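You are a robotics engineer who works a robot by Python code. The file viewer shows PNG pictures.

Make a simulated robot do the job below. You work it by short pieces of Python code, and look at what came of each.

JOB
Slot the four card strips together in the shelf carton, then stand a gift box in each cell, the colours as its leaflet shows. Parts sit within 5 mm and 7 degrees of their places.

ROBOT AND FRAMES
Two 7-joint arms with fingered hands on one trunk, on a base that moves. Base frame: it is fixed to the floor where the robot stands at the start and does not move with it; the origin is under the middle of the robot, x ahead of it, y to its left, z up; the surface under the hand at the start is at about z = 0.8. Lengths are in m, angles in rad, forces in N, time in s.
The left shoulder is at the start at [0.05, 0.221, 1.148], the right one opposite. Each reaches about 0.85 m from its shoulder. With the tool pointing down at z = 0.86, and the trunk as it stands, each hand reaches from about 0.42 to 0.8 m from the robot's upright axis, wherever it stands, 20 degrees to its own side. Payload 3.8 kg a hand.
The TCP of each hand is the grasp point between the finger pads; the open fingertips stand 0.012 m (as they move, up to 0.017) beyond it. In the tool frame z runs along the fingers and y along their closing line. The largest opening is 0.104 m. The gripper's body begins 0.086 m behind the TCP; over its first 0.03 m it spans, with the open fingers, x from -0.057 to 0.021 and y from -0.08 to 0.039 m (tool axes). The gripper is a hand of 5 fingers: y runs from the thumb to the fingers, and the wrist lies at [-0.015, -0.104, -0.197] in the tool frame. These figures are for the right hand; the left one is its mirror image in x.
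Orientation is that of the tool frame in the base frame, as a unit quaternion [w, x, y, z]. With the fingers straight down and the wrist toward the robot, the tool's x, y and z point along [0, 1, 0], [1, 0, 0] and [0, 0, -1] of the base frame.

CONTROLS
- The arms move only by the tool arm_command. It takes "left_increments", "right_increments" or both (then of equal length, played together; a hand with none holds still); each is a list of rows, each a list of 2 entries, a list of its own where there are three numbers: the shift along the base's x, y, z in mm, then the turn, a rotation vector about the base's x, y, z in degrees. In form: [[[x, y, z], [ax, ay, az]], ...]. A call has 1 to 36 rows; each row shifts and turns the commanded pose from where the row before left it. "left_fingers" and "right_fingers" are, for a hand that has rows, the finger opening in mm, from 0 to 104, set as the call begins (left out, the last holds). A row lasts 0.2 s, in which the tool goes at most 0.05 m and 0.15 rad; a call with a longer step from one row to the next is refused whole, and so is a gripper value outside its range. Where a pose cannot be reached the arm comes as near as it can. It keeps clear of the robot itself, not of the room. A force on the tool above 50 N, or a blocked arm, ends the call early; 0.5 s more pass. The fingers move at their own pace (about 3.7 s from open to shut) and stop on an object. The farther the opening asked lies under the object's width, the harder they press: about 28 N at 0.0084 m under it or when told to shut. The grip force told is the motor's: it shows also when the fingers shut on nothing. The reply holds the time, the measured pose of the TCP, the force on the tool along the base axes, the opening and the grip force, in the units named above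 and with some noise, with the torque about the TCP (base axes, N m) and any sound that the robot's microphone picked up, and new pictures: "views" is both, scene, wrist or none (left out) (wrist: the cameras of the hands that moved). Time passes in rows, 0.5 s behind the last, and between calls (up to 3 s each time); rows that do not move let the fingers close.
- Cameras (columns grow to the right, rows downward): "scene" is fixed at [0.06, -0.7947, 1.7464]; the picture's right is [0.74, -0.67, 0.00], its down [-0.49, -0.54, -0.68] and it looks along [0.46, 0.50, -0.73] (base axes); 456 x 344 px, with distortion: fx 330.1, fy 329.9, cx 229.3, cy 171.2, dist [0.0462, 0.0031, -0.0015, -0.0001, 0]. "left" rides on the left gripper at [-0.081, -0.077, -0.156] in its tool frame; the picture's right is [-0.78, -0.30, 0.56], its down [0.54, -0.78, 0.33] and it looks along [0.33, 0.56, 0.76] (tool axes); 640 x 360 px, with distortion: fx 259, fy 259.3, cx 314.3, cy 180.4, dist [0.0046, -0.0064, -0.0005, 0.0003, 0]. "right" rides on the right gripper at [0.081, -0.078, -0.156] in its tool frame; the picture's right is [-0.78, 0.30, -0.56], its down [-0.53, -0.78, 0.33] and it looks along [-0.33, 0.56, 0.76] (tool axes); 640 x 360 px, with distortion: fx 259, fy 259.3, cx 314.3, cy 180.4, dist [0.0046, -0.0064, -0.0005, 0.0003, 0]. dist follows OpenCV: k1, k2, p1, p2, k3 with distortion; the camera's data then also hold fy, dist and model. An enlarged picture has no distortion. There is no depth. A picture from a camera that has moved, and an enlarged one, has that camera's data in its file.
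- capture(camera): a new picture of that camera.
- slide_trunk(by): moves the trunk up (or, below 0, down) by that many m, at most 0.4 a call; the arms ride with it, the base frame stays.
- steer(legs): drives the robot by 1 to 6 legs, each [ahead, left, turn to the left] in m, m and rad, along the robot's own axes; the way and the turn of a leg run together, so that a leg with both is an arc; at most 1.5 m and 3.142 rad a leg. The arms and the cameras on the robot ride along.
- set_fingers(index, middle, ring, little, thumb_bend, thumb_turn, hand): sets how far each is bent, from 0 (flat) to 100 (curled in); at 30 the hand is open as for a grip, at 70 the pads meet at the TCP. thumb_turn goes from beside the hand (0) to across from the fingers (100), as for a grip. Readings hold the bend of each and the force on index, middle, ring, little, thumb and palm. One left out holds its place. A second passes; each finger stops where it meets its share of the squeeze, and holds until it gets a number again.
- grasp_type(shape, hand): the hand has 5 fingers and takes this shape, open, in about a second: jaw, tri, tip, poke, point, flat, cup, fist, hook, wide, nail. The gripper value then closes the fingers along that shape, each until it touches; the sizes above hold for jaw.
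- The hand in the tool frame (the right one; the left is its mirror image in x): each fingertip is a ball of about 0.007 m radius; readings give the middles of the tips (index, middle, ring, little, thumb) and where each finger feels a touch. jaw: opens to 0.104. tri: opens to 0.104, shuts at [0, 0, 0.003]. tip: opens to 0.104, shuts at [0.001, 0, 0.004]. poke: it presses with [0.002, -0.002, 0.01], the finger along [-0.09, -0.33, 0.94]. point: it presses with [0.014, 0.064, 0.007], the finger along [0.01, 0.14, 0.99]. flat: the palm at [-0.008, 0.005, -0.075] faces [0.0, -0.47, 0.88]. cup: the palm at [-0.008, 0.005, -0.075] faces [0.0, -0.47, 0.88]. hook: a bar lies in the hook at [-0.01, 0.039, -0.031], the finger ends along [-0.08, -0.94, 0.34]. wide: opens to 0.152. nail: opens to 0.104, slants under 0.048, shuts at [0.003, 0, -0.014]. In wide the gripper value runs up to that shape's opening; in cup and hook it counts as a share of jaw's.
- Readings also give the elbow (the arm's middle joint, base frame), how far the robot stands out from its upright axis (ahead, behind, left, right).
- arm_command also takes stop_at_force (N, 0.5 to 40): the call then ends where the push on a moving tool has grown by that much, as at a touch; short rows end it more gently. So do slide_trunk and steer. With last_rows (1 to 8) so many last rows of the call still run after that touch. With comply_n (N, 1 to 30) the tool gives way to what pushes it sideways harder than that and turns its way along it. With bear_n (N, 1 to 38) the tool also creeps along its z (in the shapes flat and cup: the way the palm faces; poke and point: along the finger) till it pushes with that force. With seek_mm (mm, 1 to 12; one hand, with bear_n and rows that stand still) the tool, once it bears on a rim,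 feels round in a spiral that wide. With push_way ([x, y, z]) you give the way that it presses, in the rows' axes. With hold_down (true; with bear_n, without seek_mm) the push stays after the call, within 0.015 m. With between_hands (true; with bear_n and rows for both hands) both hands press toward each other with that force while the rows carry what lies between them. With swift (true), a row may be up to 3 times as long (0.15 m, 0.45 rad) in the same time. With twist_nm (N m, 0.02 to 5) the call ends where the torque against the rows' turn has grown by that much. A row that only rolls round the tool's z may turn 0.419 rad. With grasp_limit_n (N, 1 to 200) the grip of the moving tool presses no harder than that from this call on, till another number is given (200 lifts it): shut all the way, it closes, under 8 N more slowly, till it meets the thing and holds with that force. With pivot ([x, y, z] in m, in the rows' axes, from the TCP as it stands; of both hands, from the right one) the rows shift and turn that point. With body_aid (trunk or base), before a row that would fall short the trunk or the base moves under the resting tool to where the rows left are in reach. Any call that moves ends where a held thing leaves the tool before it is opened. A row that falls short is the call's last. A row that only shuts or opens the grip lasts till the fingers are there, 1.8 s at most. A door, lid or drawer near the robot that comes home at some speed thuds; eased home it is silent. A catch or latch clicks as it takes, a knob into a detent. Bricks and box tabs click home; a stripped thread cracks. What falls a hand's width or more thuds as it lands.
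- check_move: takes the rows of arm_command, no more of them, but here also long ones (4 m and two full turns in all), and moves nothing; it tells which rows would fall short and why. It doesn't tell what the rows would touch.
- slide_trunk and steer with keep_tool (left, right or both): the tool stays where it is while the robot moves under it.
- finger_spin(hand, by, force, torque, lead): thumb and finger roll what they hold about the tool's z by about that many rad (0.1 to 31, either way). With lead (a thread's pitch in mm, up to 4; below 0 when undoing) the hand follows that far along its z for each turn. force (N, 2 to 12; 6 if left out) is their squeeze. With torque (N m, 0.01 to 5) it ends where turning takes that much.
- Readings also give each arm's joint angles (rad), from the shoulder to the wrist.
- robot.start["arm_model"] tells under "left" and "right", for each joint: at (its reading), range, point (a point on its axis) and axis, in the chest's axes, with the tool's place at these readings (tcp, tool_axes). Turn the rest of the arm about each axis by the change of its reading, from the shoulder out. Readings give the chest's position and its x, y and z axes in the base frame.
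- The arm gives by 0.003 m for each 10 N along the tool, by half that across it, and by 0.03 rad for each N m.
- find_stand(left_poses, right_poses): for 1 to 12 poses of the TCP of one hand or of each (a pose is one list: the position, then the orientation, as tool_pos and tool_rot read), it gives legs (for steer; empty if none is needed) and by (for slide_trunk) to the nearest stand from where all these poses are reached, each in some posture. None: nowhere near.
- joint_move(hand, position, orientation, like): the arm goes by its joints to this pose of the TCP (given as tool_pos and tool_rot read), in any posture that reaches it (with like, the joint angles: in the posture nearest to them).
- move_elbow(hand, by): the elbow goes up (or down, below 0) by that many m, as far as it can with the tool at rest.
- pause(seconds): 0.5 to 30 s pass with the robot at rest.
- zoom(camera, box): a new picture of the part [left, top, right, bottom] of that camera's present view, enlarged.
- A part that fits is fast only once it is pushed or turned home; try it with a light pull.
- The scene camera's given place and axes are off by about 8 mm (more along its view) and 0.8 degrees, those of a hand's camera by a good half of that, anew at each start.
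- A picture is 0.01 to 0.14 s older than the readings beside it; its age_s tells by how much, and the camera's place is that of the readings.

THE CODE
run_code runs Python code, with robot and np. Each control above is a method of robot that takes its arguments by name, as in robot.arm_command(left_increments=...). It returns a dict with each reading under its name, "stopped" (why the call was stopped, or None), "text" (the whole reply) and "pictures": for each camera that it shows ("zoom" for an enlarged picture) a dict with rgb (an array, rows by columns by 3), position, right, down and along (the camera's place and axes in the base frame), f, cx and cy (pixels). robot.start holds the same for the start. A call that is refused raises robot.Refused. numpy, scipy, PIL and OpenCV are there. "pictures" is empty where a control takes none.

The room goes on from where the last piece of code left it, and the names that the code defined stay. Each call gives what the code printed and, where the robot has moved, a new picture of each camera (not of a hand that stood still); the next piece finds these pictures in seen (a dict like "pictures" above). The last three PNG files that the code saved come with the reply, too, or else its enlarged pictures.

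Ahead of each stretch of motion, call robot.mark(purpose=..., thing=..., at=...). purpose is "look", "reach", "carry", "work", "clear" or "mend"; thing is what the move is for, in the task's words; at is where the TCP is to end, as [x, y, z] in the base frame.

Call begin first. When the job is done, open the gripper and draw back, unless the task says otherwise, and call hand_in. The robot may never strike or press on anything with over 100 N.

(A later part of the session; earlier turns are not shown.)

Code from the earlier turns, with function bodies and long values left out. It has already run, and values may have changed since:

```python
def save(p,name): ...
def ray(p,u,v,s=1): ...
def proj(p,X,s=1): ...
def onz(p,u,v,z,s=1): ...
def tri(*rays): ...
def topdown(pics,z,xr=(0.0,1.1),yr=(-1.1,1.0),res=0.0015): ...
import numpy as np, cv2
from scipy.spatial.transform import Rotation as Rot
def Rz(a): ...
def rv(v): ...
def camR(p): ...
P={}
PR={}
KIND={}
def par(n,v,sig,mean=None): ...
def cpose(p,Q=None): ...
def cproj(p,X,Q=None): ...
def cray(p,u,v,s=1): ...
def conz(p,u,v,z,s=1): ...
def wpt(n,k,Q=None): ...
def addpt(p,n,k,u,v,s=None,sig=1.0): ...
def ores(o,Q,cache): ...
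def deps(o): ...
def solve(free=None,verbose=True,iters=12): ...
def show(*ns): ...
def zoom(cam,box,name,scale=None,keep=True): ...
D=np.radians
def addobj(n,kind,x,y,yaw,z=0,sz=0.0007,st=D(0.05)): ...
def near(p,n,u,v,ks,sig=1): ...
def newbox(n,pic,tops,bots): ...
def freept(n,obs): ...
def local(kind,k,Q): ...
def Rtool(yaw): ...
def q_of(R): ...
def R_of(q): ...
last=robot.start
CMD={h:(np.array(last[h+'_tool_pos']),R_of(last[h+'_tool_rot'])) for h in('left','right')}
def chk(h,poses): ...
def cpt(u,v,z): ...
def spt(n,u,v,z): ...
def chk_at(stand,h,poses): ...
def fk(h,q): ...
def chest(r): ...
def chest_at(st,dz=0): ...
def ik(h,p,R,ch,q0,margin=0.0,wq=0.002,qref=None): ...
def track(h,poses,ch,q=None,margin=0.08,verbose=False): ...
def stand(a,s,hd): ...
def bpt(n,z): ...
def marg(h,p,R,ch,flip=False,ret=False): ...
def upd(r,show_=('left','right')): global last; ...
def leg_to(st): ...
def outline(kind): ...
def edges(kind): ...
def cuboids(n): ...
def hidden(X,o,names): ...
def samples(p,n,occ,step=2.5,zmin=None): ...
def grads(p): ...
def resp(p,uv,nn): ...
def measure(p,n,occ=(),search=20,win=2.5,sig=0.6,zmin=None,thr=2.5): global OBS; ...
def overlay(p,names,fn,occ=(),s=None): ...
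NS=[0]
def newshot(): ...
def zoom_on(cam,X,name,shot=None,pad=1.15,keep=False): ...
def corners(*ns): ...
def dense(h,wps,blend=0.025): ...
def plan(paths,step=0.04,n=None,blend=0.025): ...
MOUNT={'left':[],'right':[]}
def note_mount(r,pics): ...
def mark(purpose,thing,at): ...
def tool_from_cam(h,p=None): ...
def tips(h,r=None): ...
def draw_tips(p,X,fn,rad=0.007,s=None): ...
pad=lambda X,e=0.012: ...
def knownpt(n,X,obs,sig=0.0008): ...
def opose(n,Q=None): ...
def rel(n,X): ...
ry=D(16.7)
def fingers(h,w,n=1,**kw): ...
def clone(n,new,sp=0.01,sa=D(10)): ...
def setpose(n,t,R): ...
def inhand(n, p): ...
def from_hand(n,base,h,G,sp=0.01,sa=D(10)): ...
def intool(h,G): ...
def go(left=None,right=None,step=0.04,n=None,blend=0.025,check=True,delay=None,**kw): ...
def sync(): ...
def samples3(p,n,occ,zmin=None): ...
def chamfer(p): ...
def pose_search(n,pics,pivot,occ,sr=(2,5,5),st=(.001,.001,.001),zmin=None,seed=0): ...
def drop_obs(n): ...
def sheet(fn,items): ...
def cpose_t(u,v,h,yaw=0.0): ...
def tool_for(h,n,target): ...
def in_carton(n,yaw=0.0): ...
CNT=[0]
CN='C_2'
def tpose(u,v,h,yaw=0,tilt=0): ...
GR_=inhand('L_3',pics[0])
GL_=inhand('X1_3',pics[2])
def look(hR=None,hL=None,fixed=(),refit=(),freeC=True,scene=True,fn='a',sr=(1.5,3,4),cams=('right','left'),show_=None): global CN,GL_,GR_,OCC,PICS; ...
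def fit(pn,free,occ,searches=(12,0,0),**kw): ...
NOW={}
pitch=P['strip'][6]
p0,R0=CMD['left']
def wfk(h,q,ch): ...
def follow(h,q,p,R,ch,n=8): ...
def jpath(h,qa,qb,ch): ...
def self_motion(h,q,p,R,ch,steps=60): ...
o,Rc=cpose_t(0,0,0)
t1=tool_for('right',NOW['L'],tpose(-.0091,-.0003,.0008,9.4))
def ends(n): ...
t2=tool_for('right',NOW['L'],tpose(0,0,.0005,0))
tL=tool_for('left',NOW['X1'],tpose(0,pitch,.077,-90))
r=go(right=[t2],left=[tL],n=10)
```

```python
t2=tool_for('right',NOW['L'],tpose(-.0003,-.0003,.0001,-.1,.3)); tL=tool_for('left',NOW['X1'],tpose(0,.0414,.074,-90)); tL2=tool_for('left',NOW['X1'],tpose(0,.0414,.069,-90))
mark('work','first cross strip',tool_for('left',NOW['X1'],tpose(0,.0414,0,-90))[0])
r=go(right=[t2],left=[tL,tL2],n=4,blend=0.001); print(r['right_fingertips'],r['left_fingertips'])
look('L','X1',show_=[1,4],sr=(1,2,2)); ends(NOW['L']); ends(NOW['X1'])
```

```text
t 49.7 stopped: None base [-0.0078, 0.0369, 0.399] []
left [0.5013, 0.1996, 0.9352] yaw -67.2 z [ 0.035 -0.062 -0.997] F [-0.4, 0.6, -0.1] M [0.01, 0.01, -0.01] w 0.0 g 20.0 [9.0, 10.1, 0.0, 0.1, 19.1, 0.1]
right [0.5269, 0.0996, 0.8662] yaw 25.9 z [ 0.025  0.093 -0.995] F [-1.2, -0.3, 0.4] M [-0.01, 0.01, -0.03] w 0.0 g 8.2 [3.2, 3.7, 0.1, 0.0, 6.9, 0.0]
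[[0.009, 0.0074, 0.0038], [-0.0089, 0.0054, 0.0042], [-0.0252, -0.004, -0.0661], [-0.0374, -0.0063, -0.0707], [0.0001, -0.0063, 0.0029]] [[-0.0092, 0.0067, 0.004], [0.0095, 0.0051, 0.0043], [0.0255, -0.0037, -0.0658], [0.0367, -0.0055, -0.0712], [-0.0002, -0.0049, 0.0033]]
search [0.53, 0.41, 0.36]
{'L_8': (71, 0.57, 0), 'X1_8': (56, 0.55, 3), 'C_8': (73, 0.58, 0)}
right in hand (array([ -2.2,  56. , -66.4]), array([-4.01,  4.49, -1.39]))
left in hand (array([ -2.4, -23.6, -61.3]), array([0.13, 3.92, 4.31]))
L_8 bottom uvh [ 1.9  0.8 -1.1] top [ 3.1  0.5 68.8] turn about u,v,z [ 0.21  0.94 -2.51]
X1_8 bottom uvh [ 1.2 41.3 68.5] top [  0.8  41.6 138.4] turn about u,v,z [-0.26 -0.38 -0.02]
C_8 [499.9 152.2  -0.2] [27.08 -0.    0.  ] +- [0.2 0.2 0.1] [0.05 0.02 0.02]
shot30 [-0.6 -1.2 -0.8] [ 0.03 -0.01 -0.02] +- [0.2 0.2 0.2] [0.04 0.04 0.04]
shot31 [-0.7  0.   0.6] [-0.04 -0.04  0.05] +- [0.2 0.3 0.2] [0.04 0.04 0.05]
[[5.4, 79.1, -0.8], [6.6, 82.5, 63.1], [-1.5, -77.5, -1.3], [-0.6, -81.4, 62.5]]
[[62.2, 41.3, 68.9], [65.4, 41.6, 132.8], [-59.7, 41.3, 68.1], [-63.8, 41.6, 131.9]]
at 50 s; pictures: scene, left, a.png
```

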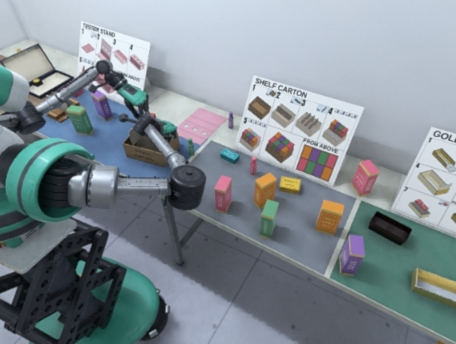

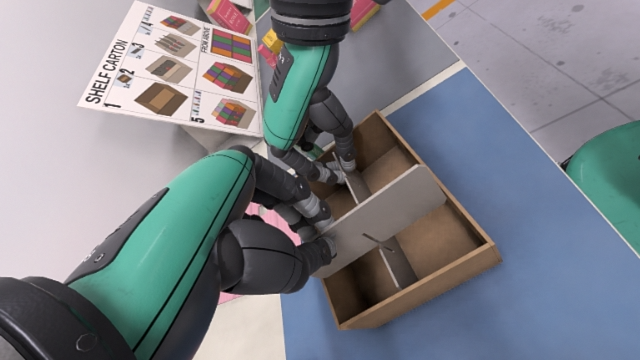

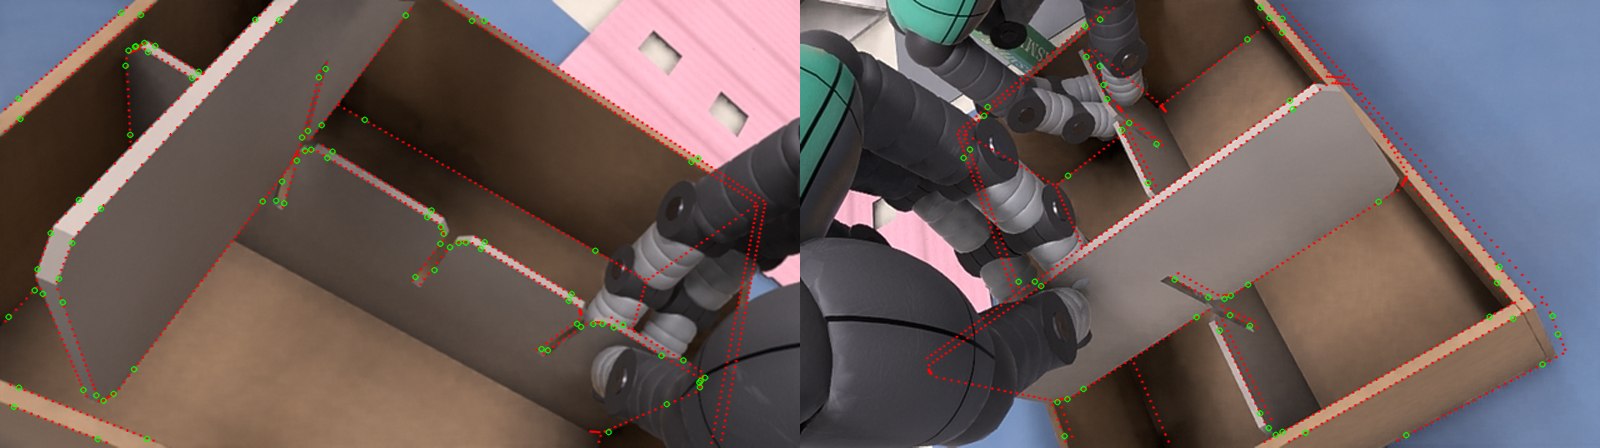

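```python
def shot_search(sh,pics,names,occ,sg=(.0012,D(.25)),seed=0):
    pics=[p for p in pics if p.get('shot')==sh]; data=[]
    for p in pics:
        XN=[samples3(p,n,occ) for n in names]; X=np.concatenate([a for a,_ in XN]); N=np.concatenate([b for _,b in XN]); o,R=cpose(p)
        if len(X): data.append((p,((X-o)@R)[::2],np.round(np.arctan2(N[:,1],N[:,0])/(np.pi/12)).astype(int)[::2]%12))
    if not data: return None
    rng=np.random.default_rng(seed); sg=np.array([sg[0]]*3+[sg[1]]*3)
    def cost(xs,cap):
        Rs=Rot.from_rotvec(xs[:,3:]).as_matrix(); c=0;m=0
        for p,Xc,b in data:
            d=(Xc[None]-xs[:,None,:3])@Rs; f=p['f']*(1+P['f_'+p['cam']][0]); dt=chamfer(p)
            u=np.clip(np.round(f*d[...,0]/d[...,2]+p['cx']).astype(int),0,dt.shape[2]-1); v=np.clip(np.round(f*d[...,1]/d[...,2]+p['cy']).astype(int),0,dt.shape[1]-1)
            c=c+np.minimum(dt[b[None],v,u],cap).sum(1); m+=len(b)
        return c/m/cap+0.002*((xs/sg)**2).sum(1)
    xs=rng.normal(size=(3000,6))*sg; xs[0]=0
    for cap,k in[(8,.3),(6,.2),(4,.12),(3,.08),(3,.05),(3,.03)]:
        el=xs[np.argsort(cost(xs,cap))[:40]]; pick=lambda: el[rng.integers(0,40,1000)]
        xs=np.vstack([el,pick()+0.5*(pick()-pick())*(rng.random((1000,1))<.5)+rng.normal(size=(1000,6))*sg*k])
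    c=cost(xs,3); P[sh]=P[sh]+xs[c.argmin()]; return round(float(c.min()),2)
def newshot():
    NS[0]+=1; n='shot%d'%NS[0]; par(n,np.zeros(6),[.0008]*3+[.002]*3); return n
for n in OCC: drop_obs(n)
for s in('shot30','shot31'): P[s][:]=0; PR[s][1][:]=[.0008]*3+[.002]*3
P['C_8']=P['C_7'].copy()
print([shot_search(s,PICS,['C_8'],OCC) for s in('shot30','shot31')]); show('shot30','shot31')
print(pose_search('X1_8',PICS,CMD['left'][0],OCC,sr=(1,1,1)),pose_search('L_8',PICS,CMD['right'][0],OCC,sr=(1,2,2)))
fit([(p,OCC) for p in PICS],OCC+['shot30','shot31'],OCC,(0,0,0)); show('C_8','shot30','shot31'); in_carton('L_8'); in_carton('X1_8',-np.pi/2)
for p in PICS: print(p['name'],p['f'],p['cx'],p['cy'],p['position'],p['along'],p['age_s'])
print(np.array(MOUNT['left'])[-5:]); sheet('a',[(p,OCC) for p in PICS[:6]])
```

```text
[0.28, 0.32]
shot30 [-0.3 -1.3 -0.7] [ 0.04 -0.11  0.  ] +- [0.2 0.2 0.2] [0.04 0.04 0.04]
shot31 [ 0.9 -1.4 -0.4] [-0.05  0.03  0.01] +- [0.2 0.3 0.2] [0.04 0.04 0.05]
0.24 0.25
{'L_8': (93, 0.41, 0), 'X1_8': (71, 0.36, 3), 'C_8': (77, 0.42, 0)}
C_8 [500.1 152.5  -0.2] [27.07 -0.    0.  ] +- [0.2 0.2 0.1] [0.07 0.02 0.02]
shot30 [-0.6 -1.5 -0.6] [-0. -0.  0.] +- [0.2 0.3 0.2] [0.06 0.06 0.07]
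shot31 [ 0.4 -1.3 -0.3] [-0.04  0.1   0.01] +- [0.3 0.3 0.2] [0.06 0.06 0.07]
L_8 bottom uvh [ 1.9  0.7 -0.2] top [ 2.4  0.4 69.7] turn about u,v,z [ 0.22  0.47 -2.5 ]
X1_8 bottom uvh [ 1.1 41.2 68.7] top [  0.7  41.5 138.6] turn about u,v,z [-0.23 -0.33 -0.05]
r8 288.6 358.3 161.3 [0.4166 0.1236 1.0229] [ 0.6644  0.0126 -0.7473] 0.041
r8L_8 555.4 508.9 174.3 [0.4166 0.1236 1.0229] [ 0.6644  0.0126 -0.7473] 0.041
r8X1_8 344.2 427.7 243.2 [0.4166 0.1236 1.0229] [ 0.6644  0.0126 -0.7473] 0.041
l8 396.2 201.8 133.7 [0.3925 0.2499 1.0843] [ 0.5489 -0.4299 -0.7169] 0.05
l8L_8 580.3 182.8 103.6 [0.3925 0.2499 1.0843] [ 0.5489 -0.4299 -0.7169] 0.05
l8X1_8 688.4 214.6 101.8 [0.3925 0.2499 1.0843] [ 0.5489 -0.4299 -0.7169] 0.05
s8 1739.2 640.8 337.1 [ 0.06   -0.7947  1.7464] [ 0.4607  0.504  -0.7306] 0.033
[[-0.0803 -0.0774 -0.1563 -0.6723 -0.6696 -2.5081]
 [-0.0813 -0.0784 -0.1548 -0.6756 -0.672  -2.5062]
 [-0.0809 -0.0776 -0.1553 -0.6734 -0.6711 -2.5067]
 [-0.082  -0.0775 -0.1558 -0.6738 -0.671  -2.509 ]
 [-0.0795 -0.0778 -0.1557 -0.6727 -0.6734 -2.506 ]]
at 50 s; pictures: a.png
```

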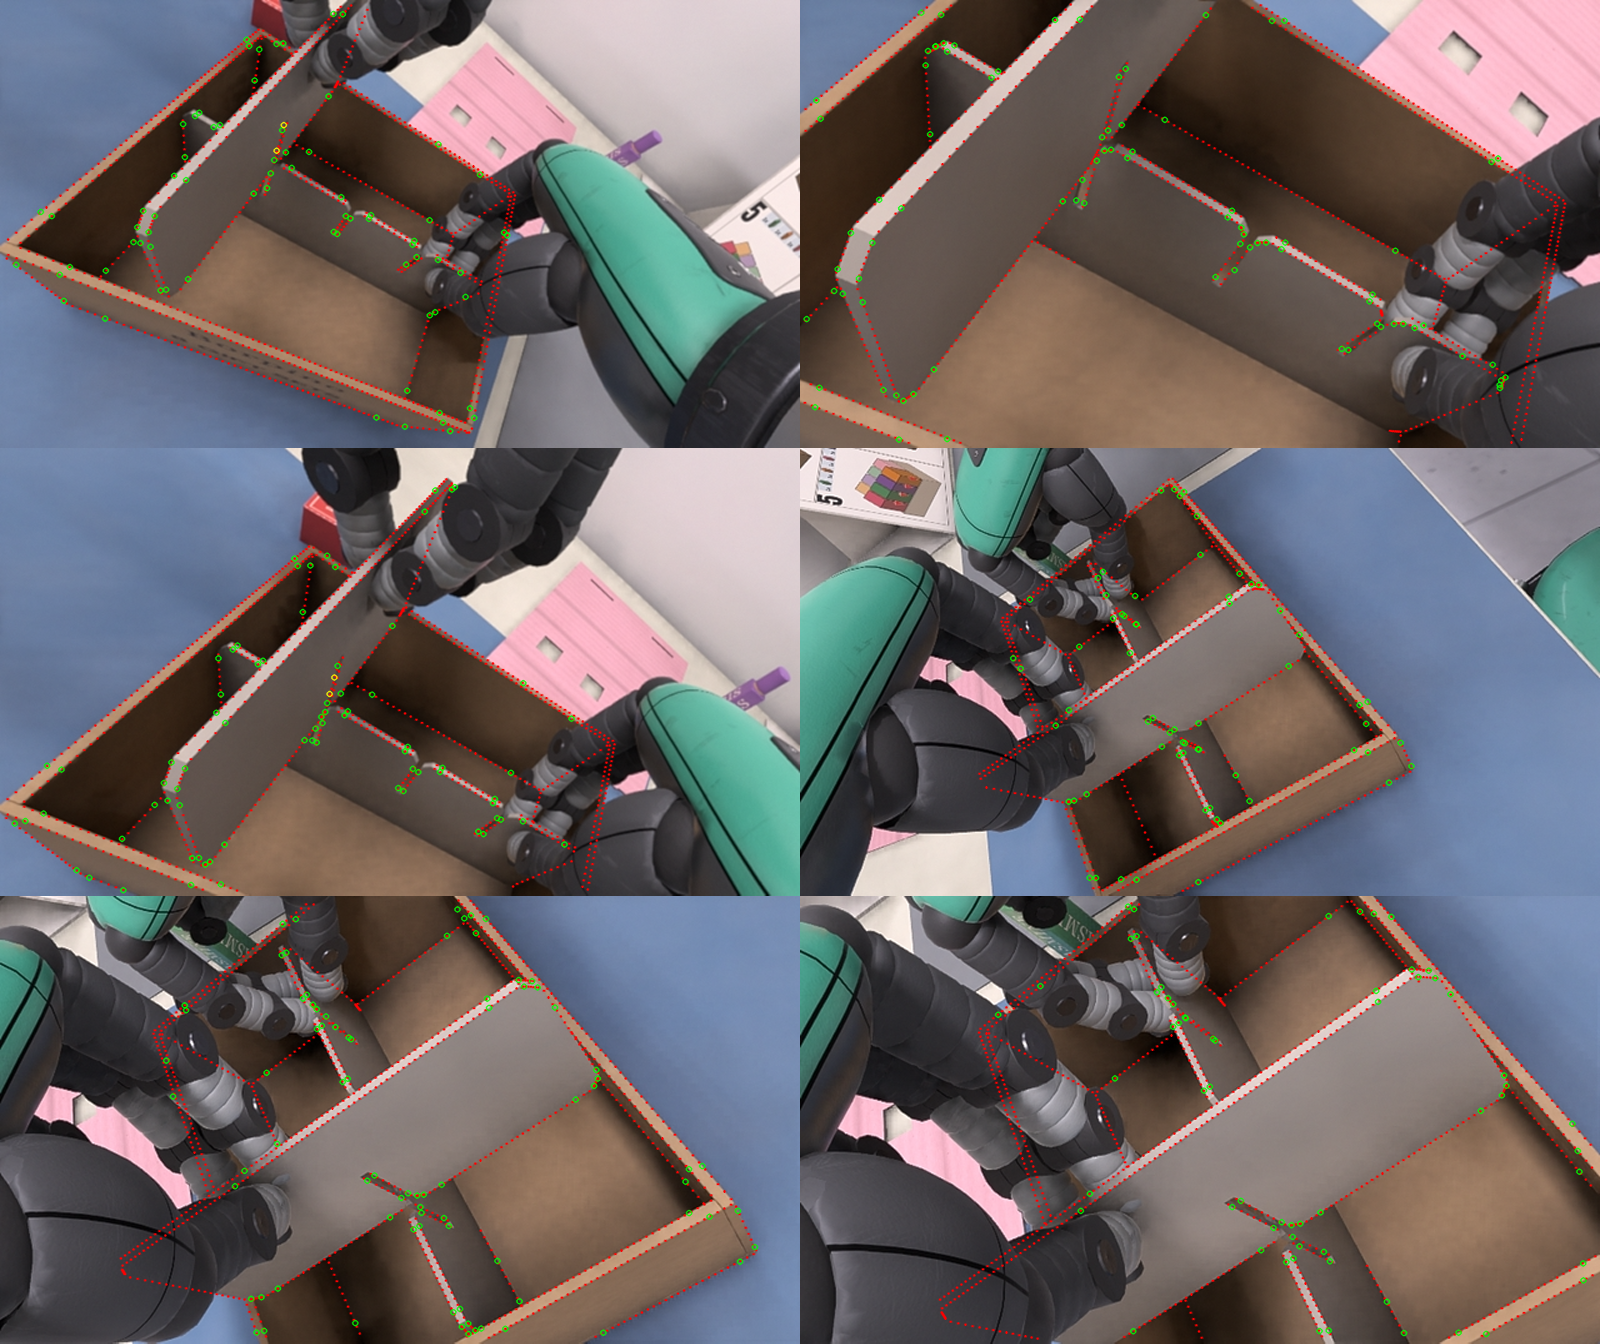

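```python
def cam_eff(p):  # the given camera pose, freed of this shot's noise
    d=P[p['shot']]; R=camR(p); return dict(position=p['position']+R@d[:3],**dict(zip(('right','down','along'),(R@rv(d[3:])).T)))
def look(hR=None,hL=None,fixed=(),refit=(),freeC=True,scene=True,fn='a',sr=(1.5,3,4),cams=('right','left'),show_=None,rsr=(.3,1,1)):
    global GR_,GL_,CN,PICS,OCC
    CNT[0]+=1; i=CNT[0]; sh={c:newshot() for c in cams}; held={}; out={}
    if scene: sh['scene']=None
    if hR: held['right']=out[hR]=from_hand('%s_%d'%(hR,i),hR,'right',GR_)
    if hL: held['left']=out[hL]=from_hand('%s_%d'%(hL,i),hL,'left',GL_)
    ref=[]; oldC=opose(CN)
    for b in refit: out[b]=clone(NOW[b],'%s_%d'%(b,i),0.003,D(3)); ref.append(out[b])
    free=list(held.values())+ref+[s for s in sh.values() if s]
    if freeC:
        new='C_%d'%i; KIND[new]='carton'; par(new,np.r_[P[CN][:2],P['C'][2],P[CN][3],0,0],[.003,.003,.0001,D(2),D(.02),D(.02)]); CN=new; free.append(new)
    occ=list(held.values())+[NOW[b] for b in fixed]+ref+[CN]; pics=[]
    for cam,s in sh.items():
        pics.append(zoom_on(cam,corners(CN,*ref) if cam!='scene' else corners(*occ),'%s%d'%(cam[0],i),s,pad=1.03))
        for n in held.values():
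            if cam!='scene': pics.append(zoom_on(cam,corners(n),'%s%d%s'%(cam[0],i,n),s,pad=1.08))
    sc=[]
    if freeC:
        sc.append(pose_search(CN,pics,opose(CN)[0],occ,sr=(.001,.001,.7),st=(.0015,.0015,.00001)))
        t,R=opose(CN); Rd=R@oldC[1].T
        for n in ref: a,b=opose(n); setpose(n,t+Rd@(a-oldC[0]),Rd@b)
    sc+=[shot_search(s,pics,[CN],occ) for s in sh.values() if s]
    sc+=[pose_search(n,pics,tool_from_cam(h)[0],occ,sr=sr) for h,n in held.items()]
    sc+=[pose_search(n,pics,opose(n)[0],occ,sr=rsr,st=(.001,.001,.0007)) for n in ref]
    print('search',sc); fit([(p,occ) for p in pics],free,occ,(0,0,0))
    for h,n in held.items():
        G=inhand(n,cam_eff([p for p in pics if p['cam']==h][0])); print(h,'in hand',intool(h,G))
        if h=='right': GR_=G
        else: GL_=G
    for n in list(held.values())+ref: in_carton(n,-np.pi/2 if KIND[n]=='cross' else 0)
    show(CN); print([(P[s][:3]*1000).round(1) for s in sh.values() if s]); NOW.update(out); PICS=pics; OCC=occ
    sheet(fn,[(pics[j],occ) for j in (show_ or range(len(pics)))])
t2=tool_for('right','L_8',tpose(.0006,.0002,-.0001,-1.2,.4)); tL=tool_for('left','X1_8',tpose(0.0001,.0418,.066,-90)); tL2=tool_for('left','X1_8',tpose(0.0001,.0418,.044,-90))
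r=go(right=[t2],left=[tL],n=2); r=go(left=[tL2],n=7,stop_at_force=3); print(r['right_fingertips'],r['left_fingertips'])
look('L','X1',show_=[1,4],sr=(1,2,3)); ends(NOW['L']); ends(NOW['X1'])
```

```text
t 50.6 stopped: None base [-0.0078, 0.0369, 0.399] []
left [0.5001, 0.2, 0.9327] yaw -67.1 z [ 0.021 -0.063 -0.998] F [0.7, 0.0, 0.7] M [-0.03, 0.0, 0.0] w 0.0 g 20.5 [9.2, 10.0, 0.0, 0.0, 19.2, 0.1]
right [0.5278, 0.0992, 0.8678] yaw 27.1 z [ 0.031  0.089 -0.996] F [0.9, -0.3, 0.6] M [-0.01, -0.03, -0.03] w 0.0 g 7.7 [3.2, 3.6, 0.0, 0.1, 6.9, 0.0]
t 52.3 stopped: None base [-0.0078, 0.0369, 0.399] []
left [0.4999, 0.2003, 0.9113] yaw -67.1 z [ 0.021 -0.063 -0.998] F [0.0, -0.6, 0.1] M [-0.02, 0.02, -0.02] w 0.0 g 19.5 [9.5, 9.8, 0.0, 0.0, 19.1, 0.1]
[[0.009, 0.0074, 0.0038], [-0.0089, 0.0054, 0.0042], [-0.0252, -0.004, -0.0661], [-0.0374, -0.0063, -0.0707], [0.0001, -0.0063, 0.0029]] [[-0.0075, 0.0056, 0.0038], [0.0095, 0.0051, 0.0043], [0.0255, -0.0037, -0.0658], [0.0367, -0.0055, -0.0712], [-0.0002, -0.0049, 0.0033]]
search [0.44, 0.33, 0.32, 0.21, 0.27]
{'L_9': (109, 0.3, 0), 'X1_9': (69, 0.33, 0), 'C_9': (80, 0.39, 1)}
right in hand (array([ -2.5,  54.6, -65.8]), array([-4.05,  3.99, -1.75]))
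left in hand (array([ -2.1, -22. , -61.2]), array([-0.02,  3.02,  4.3 ]))
L_9 bottom uvh [ 1.1 -0.3  0.5] top [ 1.4  0.2 70.4] turn about u,v,z [-0.39  0.27 -1.62]
X1_9 bottom uvh [-0.5 42.  44.8] top [  0.1  42.9 114.7] turn about u,v,z [-0.79  0.46 -0.06]
C_9 [499.7 152.3  -0.2] [27.11  0.   -0.  ] +- [0.1 0.2 0.1] [0.07 0.02 0.02]
[array([-0.2, -0.8,  0.2]), array([ 0.3, -0.2, -0.1])]
[[3.3, 78.0, -0.1], [3.7, 82.1, 63.8], [-1.2, -78.6, 1.0], [-1.0, -81.8, 64.9]]
[[60.4, 41.9, 44.3], [64.6, 42.8, 108.2], [-61.4, 42.0, 45.3], [-64.6, 42.9, 109.2]]
at 52 s; pictures: scene, left, a.png
```

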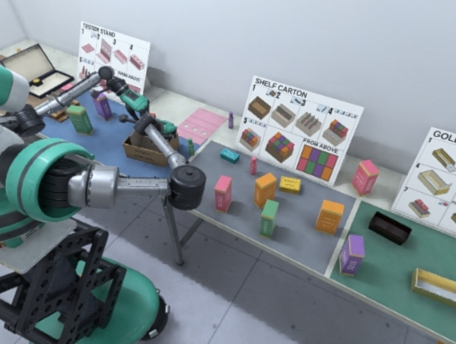

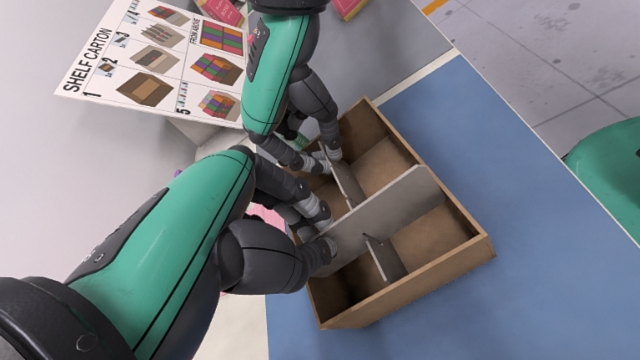

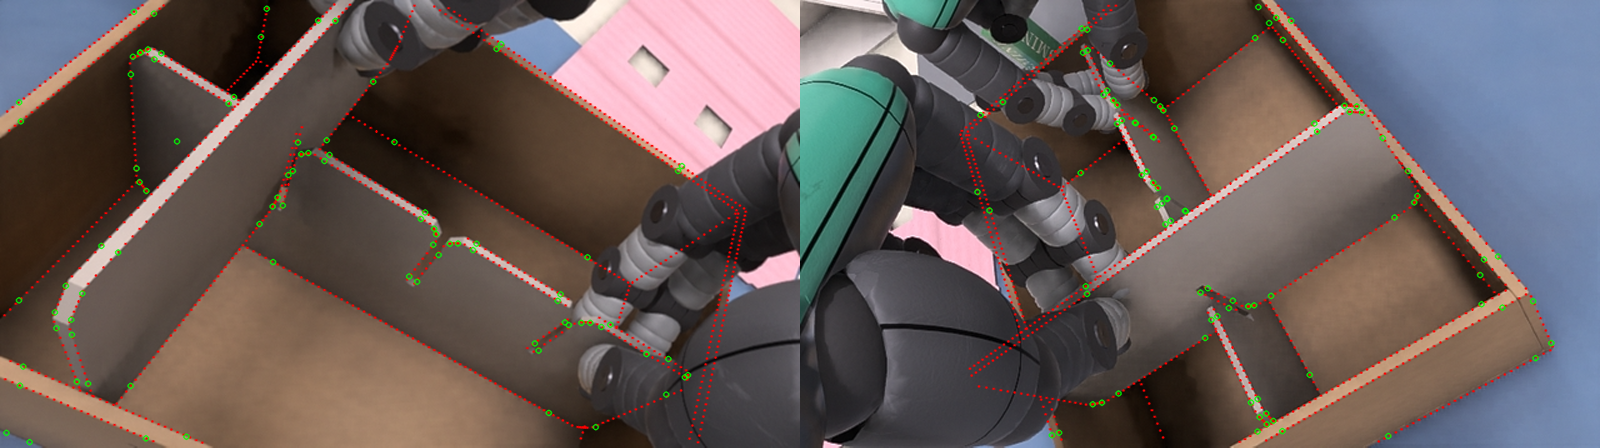

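```python
def cvec(u,v,z=0): return Rz(P[CN][3])@np.array([u,v,z])/1000
t2=(CMD['right'][0]+cvec(-.4,0),Rz(D(1.1))@CMD['right'][1]); tL=(CMD['left'][0]+cvec(.2,-.9,-4.5),CMD['left'][1])
r=go(right=[t2],left=[tL],n=3)
look('L','X1',show_=[1,4],sr=(1,2,3)); ends(NOW['L']); ends(NOW['X1'])
```

```text
t 53.8 stopped: None base [-0.0078, 0.0369, 0.399] []
left [0.4997, 0.1997, 0.9071] yaw -67.1 z [ 0.021 -0.063 -0.998] F [-0.4, 0.2, 0.5] M [0.02, 0.02, -0.03] w 0.0 g 19.4 [9.1, 10.1, 0.0, 0.0, 19.2, 0.0]
right [0.5249, 0.0983, 0.8673] yaw 28.3 z [ 0.027  0.089 -0.996] F [0.5, 0.1, -0.5] M [-0.01, 0.0, 0.0] w 0.0 g 8.1 [3.3, 3.5, 0.0, 0.1, 6.8, 0.0]
search [0.48, 0.33, 0.35, 0.22, 0.28]
{'L_10': (113, 0.35, 1), 'X1_10': (61, 0.38, 0), 'C_10': (76, 0.38, 1)}
right in hand (array([ -1.7,  54.5, -65.7]), array([-4.07,  3.75, -2.34]))
left in hand (array([ -3.4, -22.2, -61.1]), array([-0.15,  4.22,  3.85]))
L_10 bottom uvh [-0.4 -0.2  0.6] top [-0.4  0.3 70.5] turn about u,v,z [-0.4   0.03 -1.1 ]
X1_10 bottom uvh [-0.6 41.9 40.2] top [  0.1  41.3 110.1] turn about u,v,z [ 0.48  0.56 -0.53]
C_10 [499.8 152.4  -0.2] [27.19  0.    0.  ] +- [0.1 0.2 0.1] [0.07 0.02 0.02]
[array([-0.1, -0.8, -1.1]), array([ 0. , -0.4, -0.9])]
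[[1.1, 78.1, 0.1], [1.2, 82.3, 63.9], [-1.9, -78.5, 1.2], [-1.9, -81.7, 65.1]]
[[60.3, 41.3, 39.6], [64.6, 40.8, 103.5], [-61.5, 42.5, 40.8], [-64.6, 42.0, 104.7]]
at 54 s; pictures: scene, left, a.png
```

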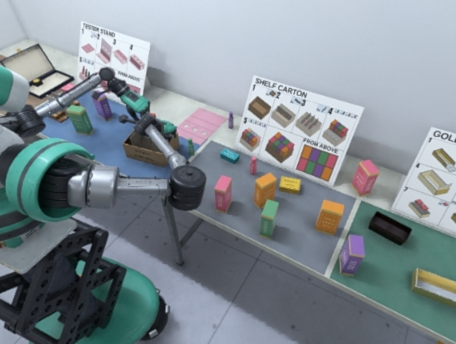

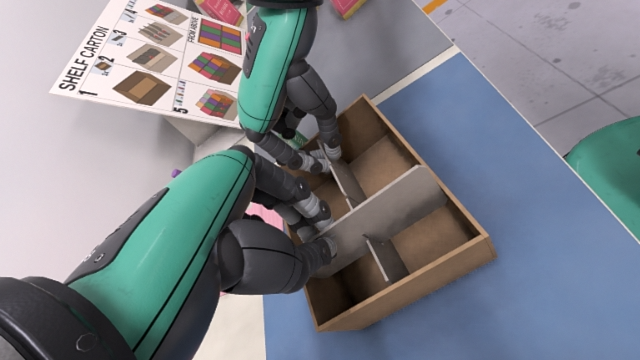

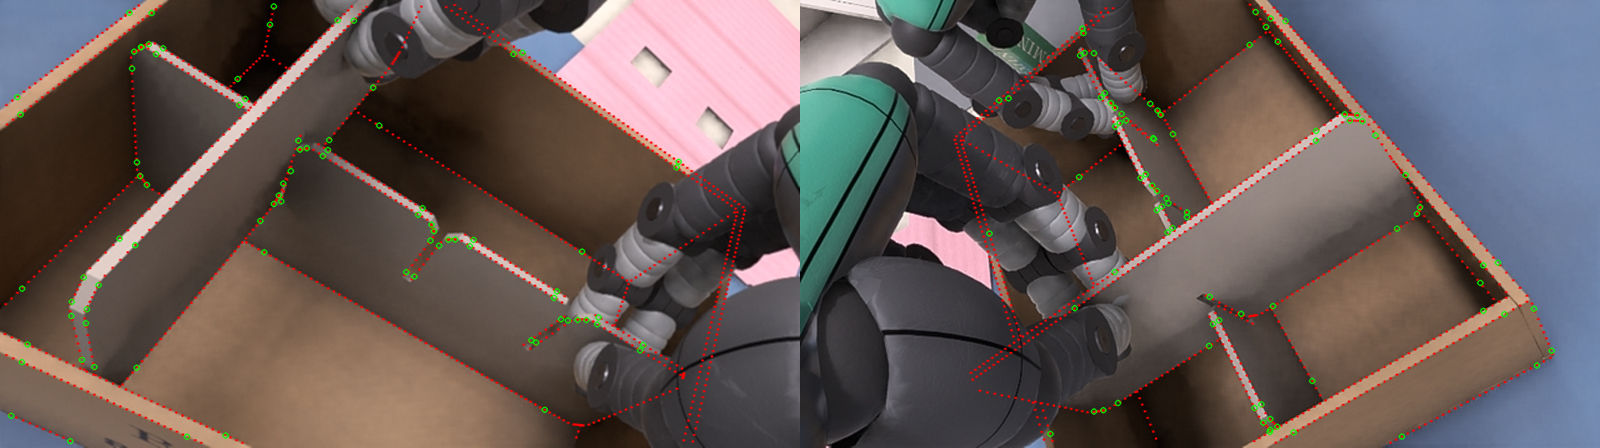

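```python
tL=(CMD['left'][0]+cvec(.2,.4,-40),CMD['left'][1])
r=go(left=[tL],n=14,stop_at_force=4); print(r['right_fingertips'],r['left_fingertips'],r['right_ft_force'])
look('L','X1',show_=[1,4],sr=(1,2,3)); ends(NOW['L']); ends(NOW['X1'])
```

```text
t 57.1 stopped: None base [-0.0078, 0.0369, 0.399] []
left [0.5004, 0.1993, 0.8666] yaw -67.1 z [ 0.023 -0.063 -0.998] F [0.1, 0.3, 1.1] M [0.02, -0.01, -0.01] w 0.0 g 19.4 [8.5, 10.4, 0.1, 0.0, 19.9, 0.1]
[[0.0093, 0.007, 0.0027], [-0.0089, 0.0054, 0.0042], [-0.0252, -0.004, -0.0661], [-0.0374, -0.0063, -0.0707], [0.0001, -0.0063, 0.0029]] [[-0.0111, 0.0058, 0.0032], [0.0095, 0.0051, 0.0043], [0.0255, -0.0037, -0.0658], [0.0367, -0.0055, -0.0712], [0.0003, -0.0061, 0.0033]] [1.0, -0.3, -0.5]
search [0.55, 0.3, 0.4, 0.22, 0.27]
{'L_11': (109, 0.33, 2), 'X1_11': (49, 0.48, 0), 'C_11': (78, 0.46, 1)}
right in hand (array([ -2.2,  54.4, -65.8]), array([-3.96,  3.88, -2.14]))
left in hand (array([ -4.2, -22.6, -60.9]), array([-0.47,  4.  ,  1.61]))
L_11 bottom uvh [-0.8 -0.3  0.4] top [-0.6  0.  70.3] turn about u,v,z [-0.29  0.15 -0.88]
X1_11 bottom uvh [-0.5 41.8  0.8] top [ 0.6 41.5 70.7] turn about u,v,z [ 0.23  0.84 -2.83]
C_11 [499.6 152.1  -0.2] [27.15  0.    0.  ] +- [0.1 0.2 0.1] [0.07 0.02 0.02]
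[array([-0.2, -0.7, -1.2]), array([ 0.6, -1.1, -0.1])]
[[0.4, 78.0, 0.0], [0.7, 82.0, 63.9], [-2.0, -78.6, 0.8], [-1.9, -82.0, 64.8]]
[[60.4, 38.8, -0.1], [65.0, 38.3, 63.7], [-61.3, 44.8, 1.7], [-64.0, 44.7, 65.6]]
at 57 s; pictures: scene, left, a.png
```

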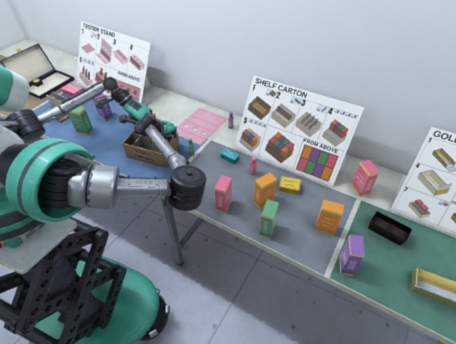

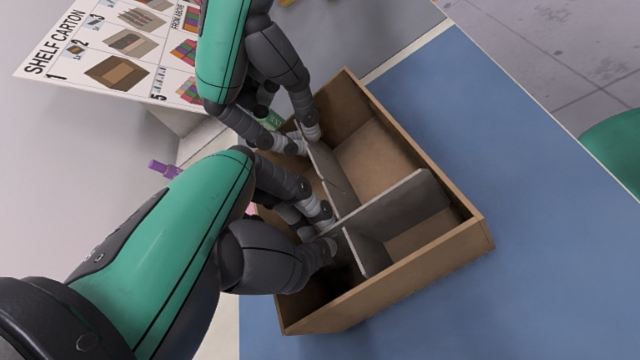

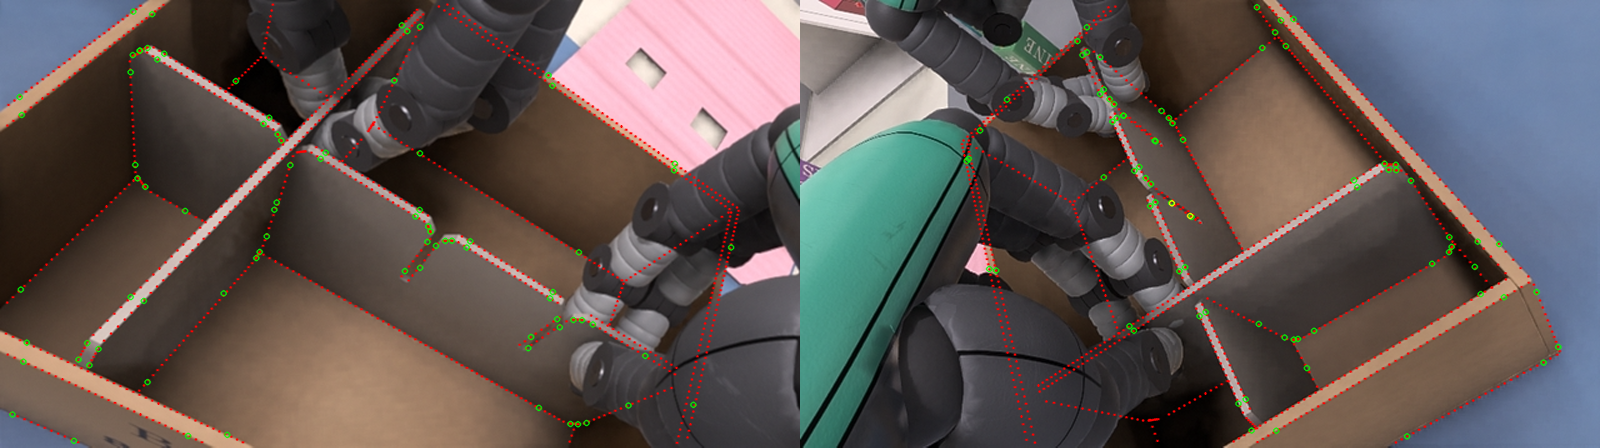

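```python
def about(h,pivot,Rd,shift=(0,0,0)): p,R=CMD[h]; return pivot+Rd@(p-pivot)+np.array(shift),Rd@R
piv=opose(NOW['X1'])[0]; tL=about('left',piv,Rz(D(2.9)),(0,0,-.0003))
r=go(left=[tL],n=2)
mark('clear','first cross strip',tL[0]+[0,0,.1])
r=fingers('left',9,1)
NOW['X1']=clone(NOW['X1'],'X1s'); P['X1s'][3]+=D(2.5)
look('L',None,refit=['X1'],show_=[1,3],sr=(1,2,3),rsr=(.5,.7,3)); ends(NOW['L']); ends(NOW['X1'])
```

```text
t 58.0 stopped: None base [-0.0078, 0.0369, 0.399] []
left [0.4993, 0.1995, 0.8663] yaw -64.1 z [ 0.025 -0.062 -0.998] F [0.0, 0.1, -0.2] M [-0.01, 0.02, -0.02] w 0.0 g 20.0 [8.5, 10.3, 0.1, 0.0, 19.4, 0.0]
t 59.5 stopped: None base [-0.0078, 0.0369, 0.399] []
left [0.4995, 0.1994, 0.8666] yaw -64.1 z [ 0.025 -0.062 -0.998] F [-0.5, -0.3, 0.2] M [0.0, -0.02, 0.02] w 0.0096 g 0.1 [0.0, 0.0, 0.1, 0.0, 0.0, 0.0]
[[-0.0084, 0.0113, 0.0032], [0.0082, 0.0108, 0.0048], [0.025, -0.0065, -0.0562], [0.0363, -0.0088, -0.0616], [0.0002, -0.0122, 0.0032]]
search [0.44, 0.37, 0.33, 0.23, 0.27]
{'L_12': (72, 0.34, 1), 'X1_12': (34, 0.4, 0), 'C_12': (55, 0.4, 1)}
right in hand (array([ -1.8,  54.6, -65.9]), array([-3.98,  3.66, -2.26]))
L_12 bottom uvh [-0.3  0.   0.4] top [-0.4  0.3 70.3] turn about u,v,z [-0.24 -0.08 -1.  ]
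X1_12 bottom uvh [ 0.6 41.3  0.1] top [ 0.4 41.8 70. ] turn about u,v,z [-0.41 -0.17  0.02]
C_12 [499.5 152.1  -0.2] [27.18  0.    0.  ] +- [0.1 0.2 0.1] [0.07 0.02 0.02]
[array([ 0. , -0.6, -1. ]), array([-0.1, -0. , -0.7])]
[[1.1, 78.3, 0.1], [1.0, 82.3, 64.0], [-1.7, -78.3, 0.7], [-1.8, -81.7, 64.6]]
[[61.5, 41.3, 0.3], [65.0, 41.8, 64.2], [-60.3, 41.3, -0.1], [-64.2, 41.7, 63.8]]
at 59 s; pictures: scene, left, a.png
```

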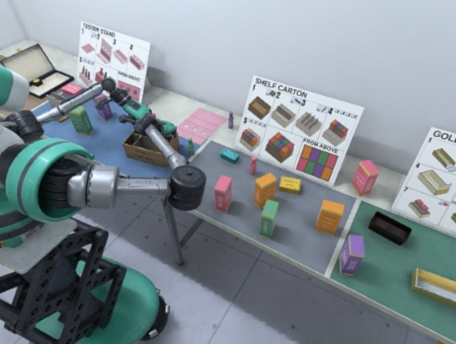

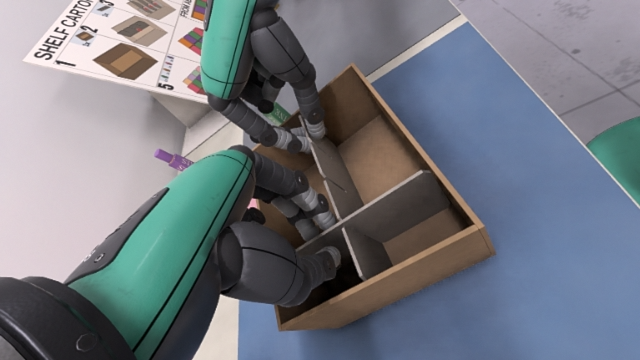

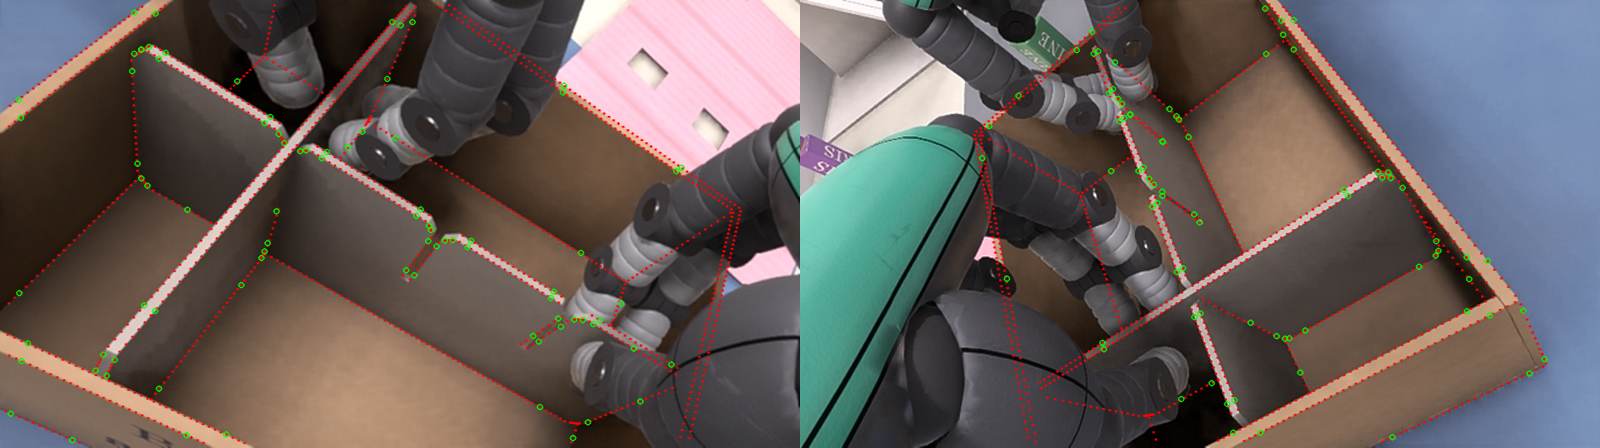

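```python
mark('clear','long card strip',[.60,-.06,1.02])
r=go(right=[(CMD['right'][0]+cvec(1.0,0,-.3),Rz(D(-.3))@CMD['right'][1])],n=3,right_fingers=10)
print(r['right_fingertips'])
pl,Rl=CMD['left']; pr,Rr=CMD['right']
mark('reach','second cross strip',spt('X3',0,.023,.872))
r=go(left=[(pl+[0,0,.04],Rl),(pl+[-.03,.06,.12],Rtool(D(-55))),(spt('X3',0,0,.985),Rtool(ry)),(spt('X3',0.0006,.023,.9),Rtool(ry))],right=[(pr+[0,0,.05],Rr),(np.array([.60,-.06,1.02]),Rtool(D(38)))],delay={},blend=0.03)
print(r['left_joint angles'],r['right_joint angles'])
sl,sr=newshot(),newshot(); clone('X3','X3a',.002,D(1.5)); clone('X2a','X2b',.002,D(1.5)); occ=['X3a','X2b','VL','GL']
a=zoom_on('left',corners('X3a','X2b'),'z1',sl); b=zoom_on('left',corners('VL','GL'),'z2',sl); c=zoom_on('scene',corners('X3a','X2b'),'z3')
print(shot_search(sl,[a,b],['VL','GL','X3a'],occ))
fit([(a,occ),(b,occ),(c,occ)],['X3a','X2b',sl],occ,(0,0)); show('X3','X3a','X2b',sl); sheet('a',[(p,occ) for p in(a,b,c)])
print(rel('X3a',tips('left')),rel('X3a',tool_from_cam('left',cam_eff(a))[0]),rel('X3a',CMD['left'][0]))
```

```text
t 60.6 stopped: None base [-0.0078, 0.0369, 0.399] []
right [0.5255, 0.0993, 0.8668] yaw 28.3 z [ 0.027  0.089 -0.996] F [-0.4, 0.1, -0.7] M [0.0, 0.03, -0.02] w 0.009 g 0.1 [0.0, 0.0, 0.0, 0.0, 0.0, 0.0]
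[[0.0085, 0.0116, 0.0038], [-0.0094, 0.0121, 0.0044], [-0.0256, -0.0059, -0.0611], [-0.0364, -0.0077, -0.0666], [0.0005, -0.0133, 0.0023]]
t 64.6 stopped: None base [-0.0078, 0.0369, 0.399] []
left [0.3565, 0.6764, 0.8992] yaw 16.7 z [ 0.001  0.002 -1.   ] F [0.8, 0.2, 0.1] M [0.01, -0.02, -0.02] w 0.0096 g 0.1 [0.0, 0.0, 0.0, 0.0, 0.0, 0.0]
right [0.5985, -0.06, 1.0198] yaw 37.6 z [-0.004 -0.003 -1.   ] F [-1.1, -0.9, 0.0] M [0.0, 0.0, 0.03] w 0.0099 g 0.1 [0.0, 0.1, 0.0, 0.1, 0.1, 0.1]
[0.672, 0.949, -0.195, 1.45, 1.023, -1.232, -0.089] [1.442, 1.356, -1.077, 1.894, -1.716, 1.187, -2.864]
0.33
{'X3a': (19, 0.2, 2), 'X2b': (26, 0.9, 1), 'VL': (5, 0.24, 0), 'GL': (0, None, 0)}
X3 [363.6 656.    7.4] [16.68  0.01 -0.02] +- [0.5 0.4 0.5] [0.06 0.08 0.09]
X3a [363.5 656.    6.4] [16.7  -0.01 -0.06] +- [0.3 0.4 0.7] [0.13 0.3  0.18]
X2b [334.3 647.2   9.1] [16.7   0.01  0.66] +- [0.2 0.4 0.5] [0.11 0.3  0.15]
shot40 [ 0.   0.  -0.5] [-0.05  0.03  0.02] +- [0.5 0.4 0.5] [0.09 0.09 0.08]
[[ 10.9  13.5  86.8]
 [ 10.5  30.1  85.2]
 [-12.5  22.2  86.8]] [-0.9 21.8 90.3] [ 0.9 23.  91.6]
at 65 s; pictures: scene, right, left, a.png
```

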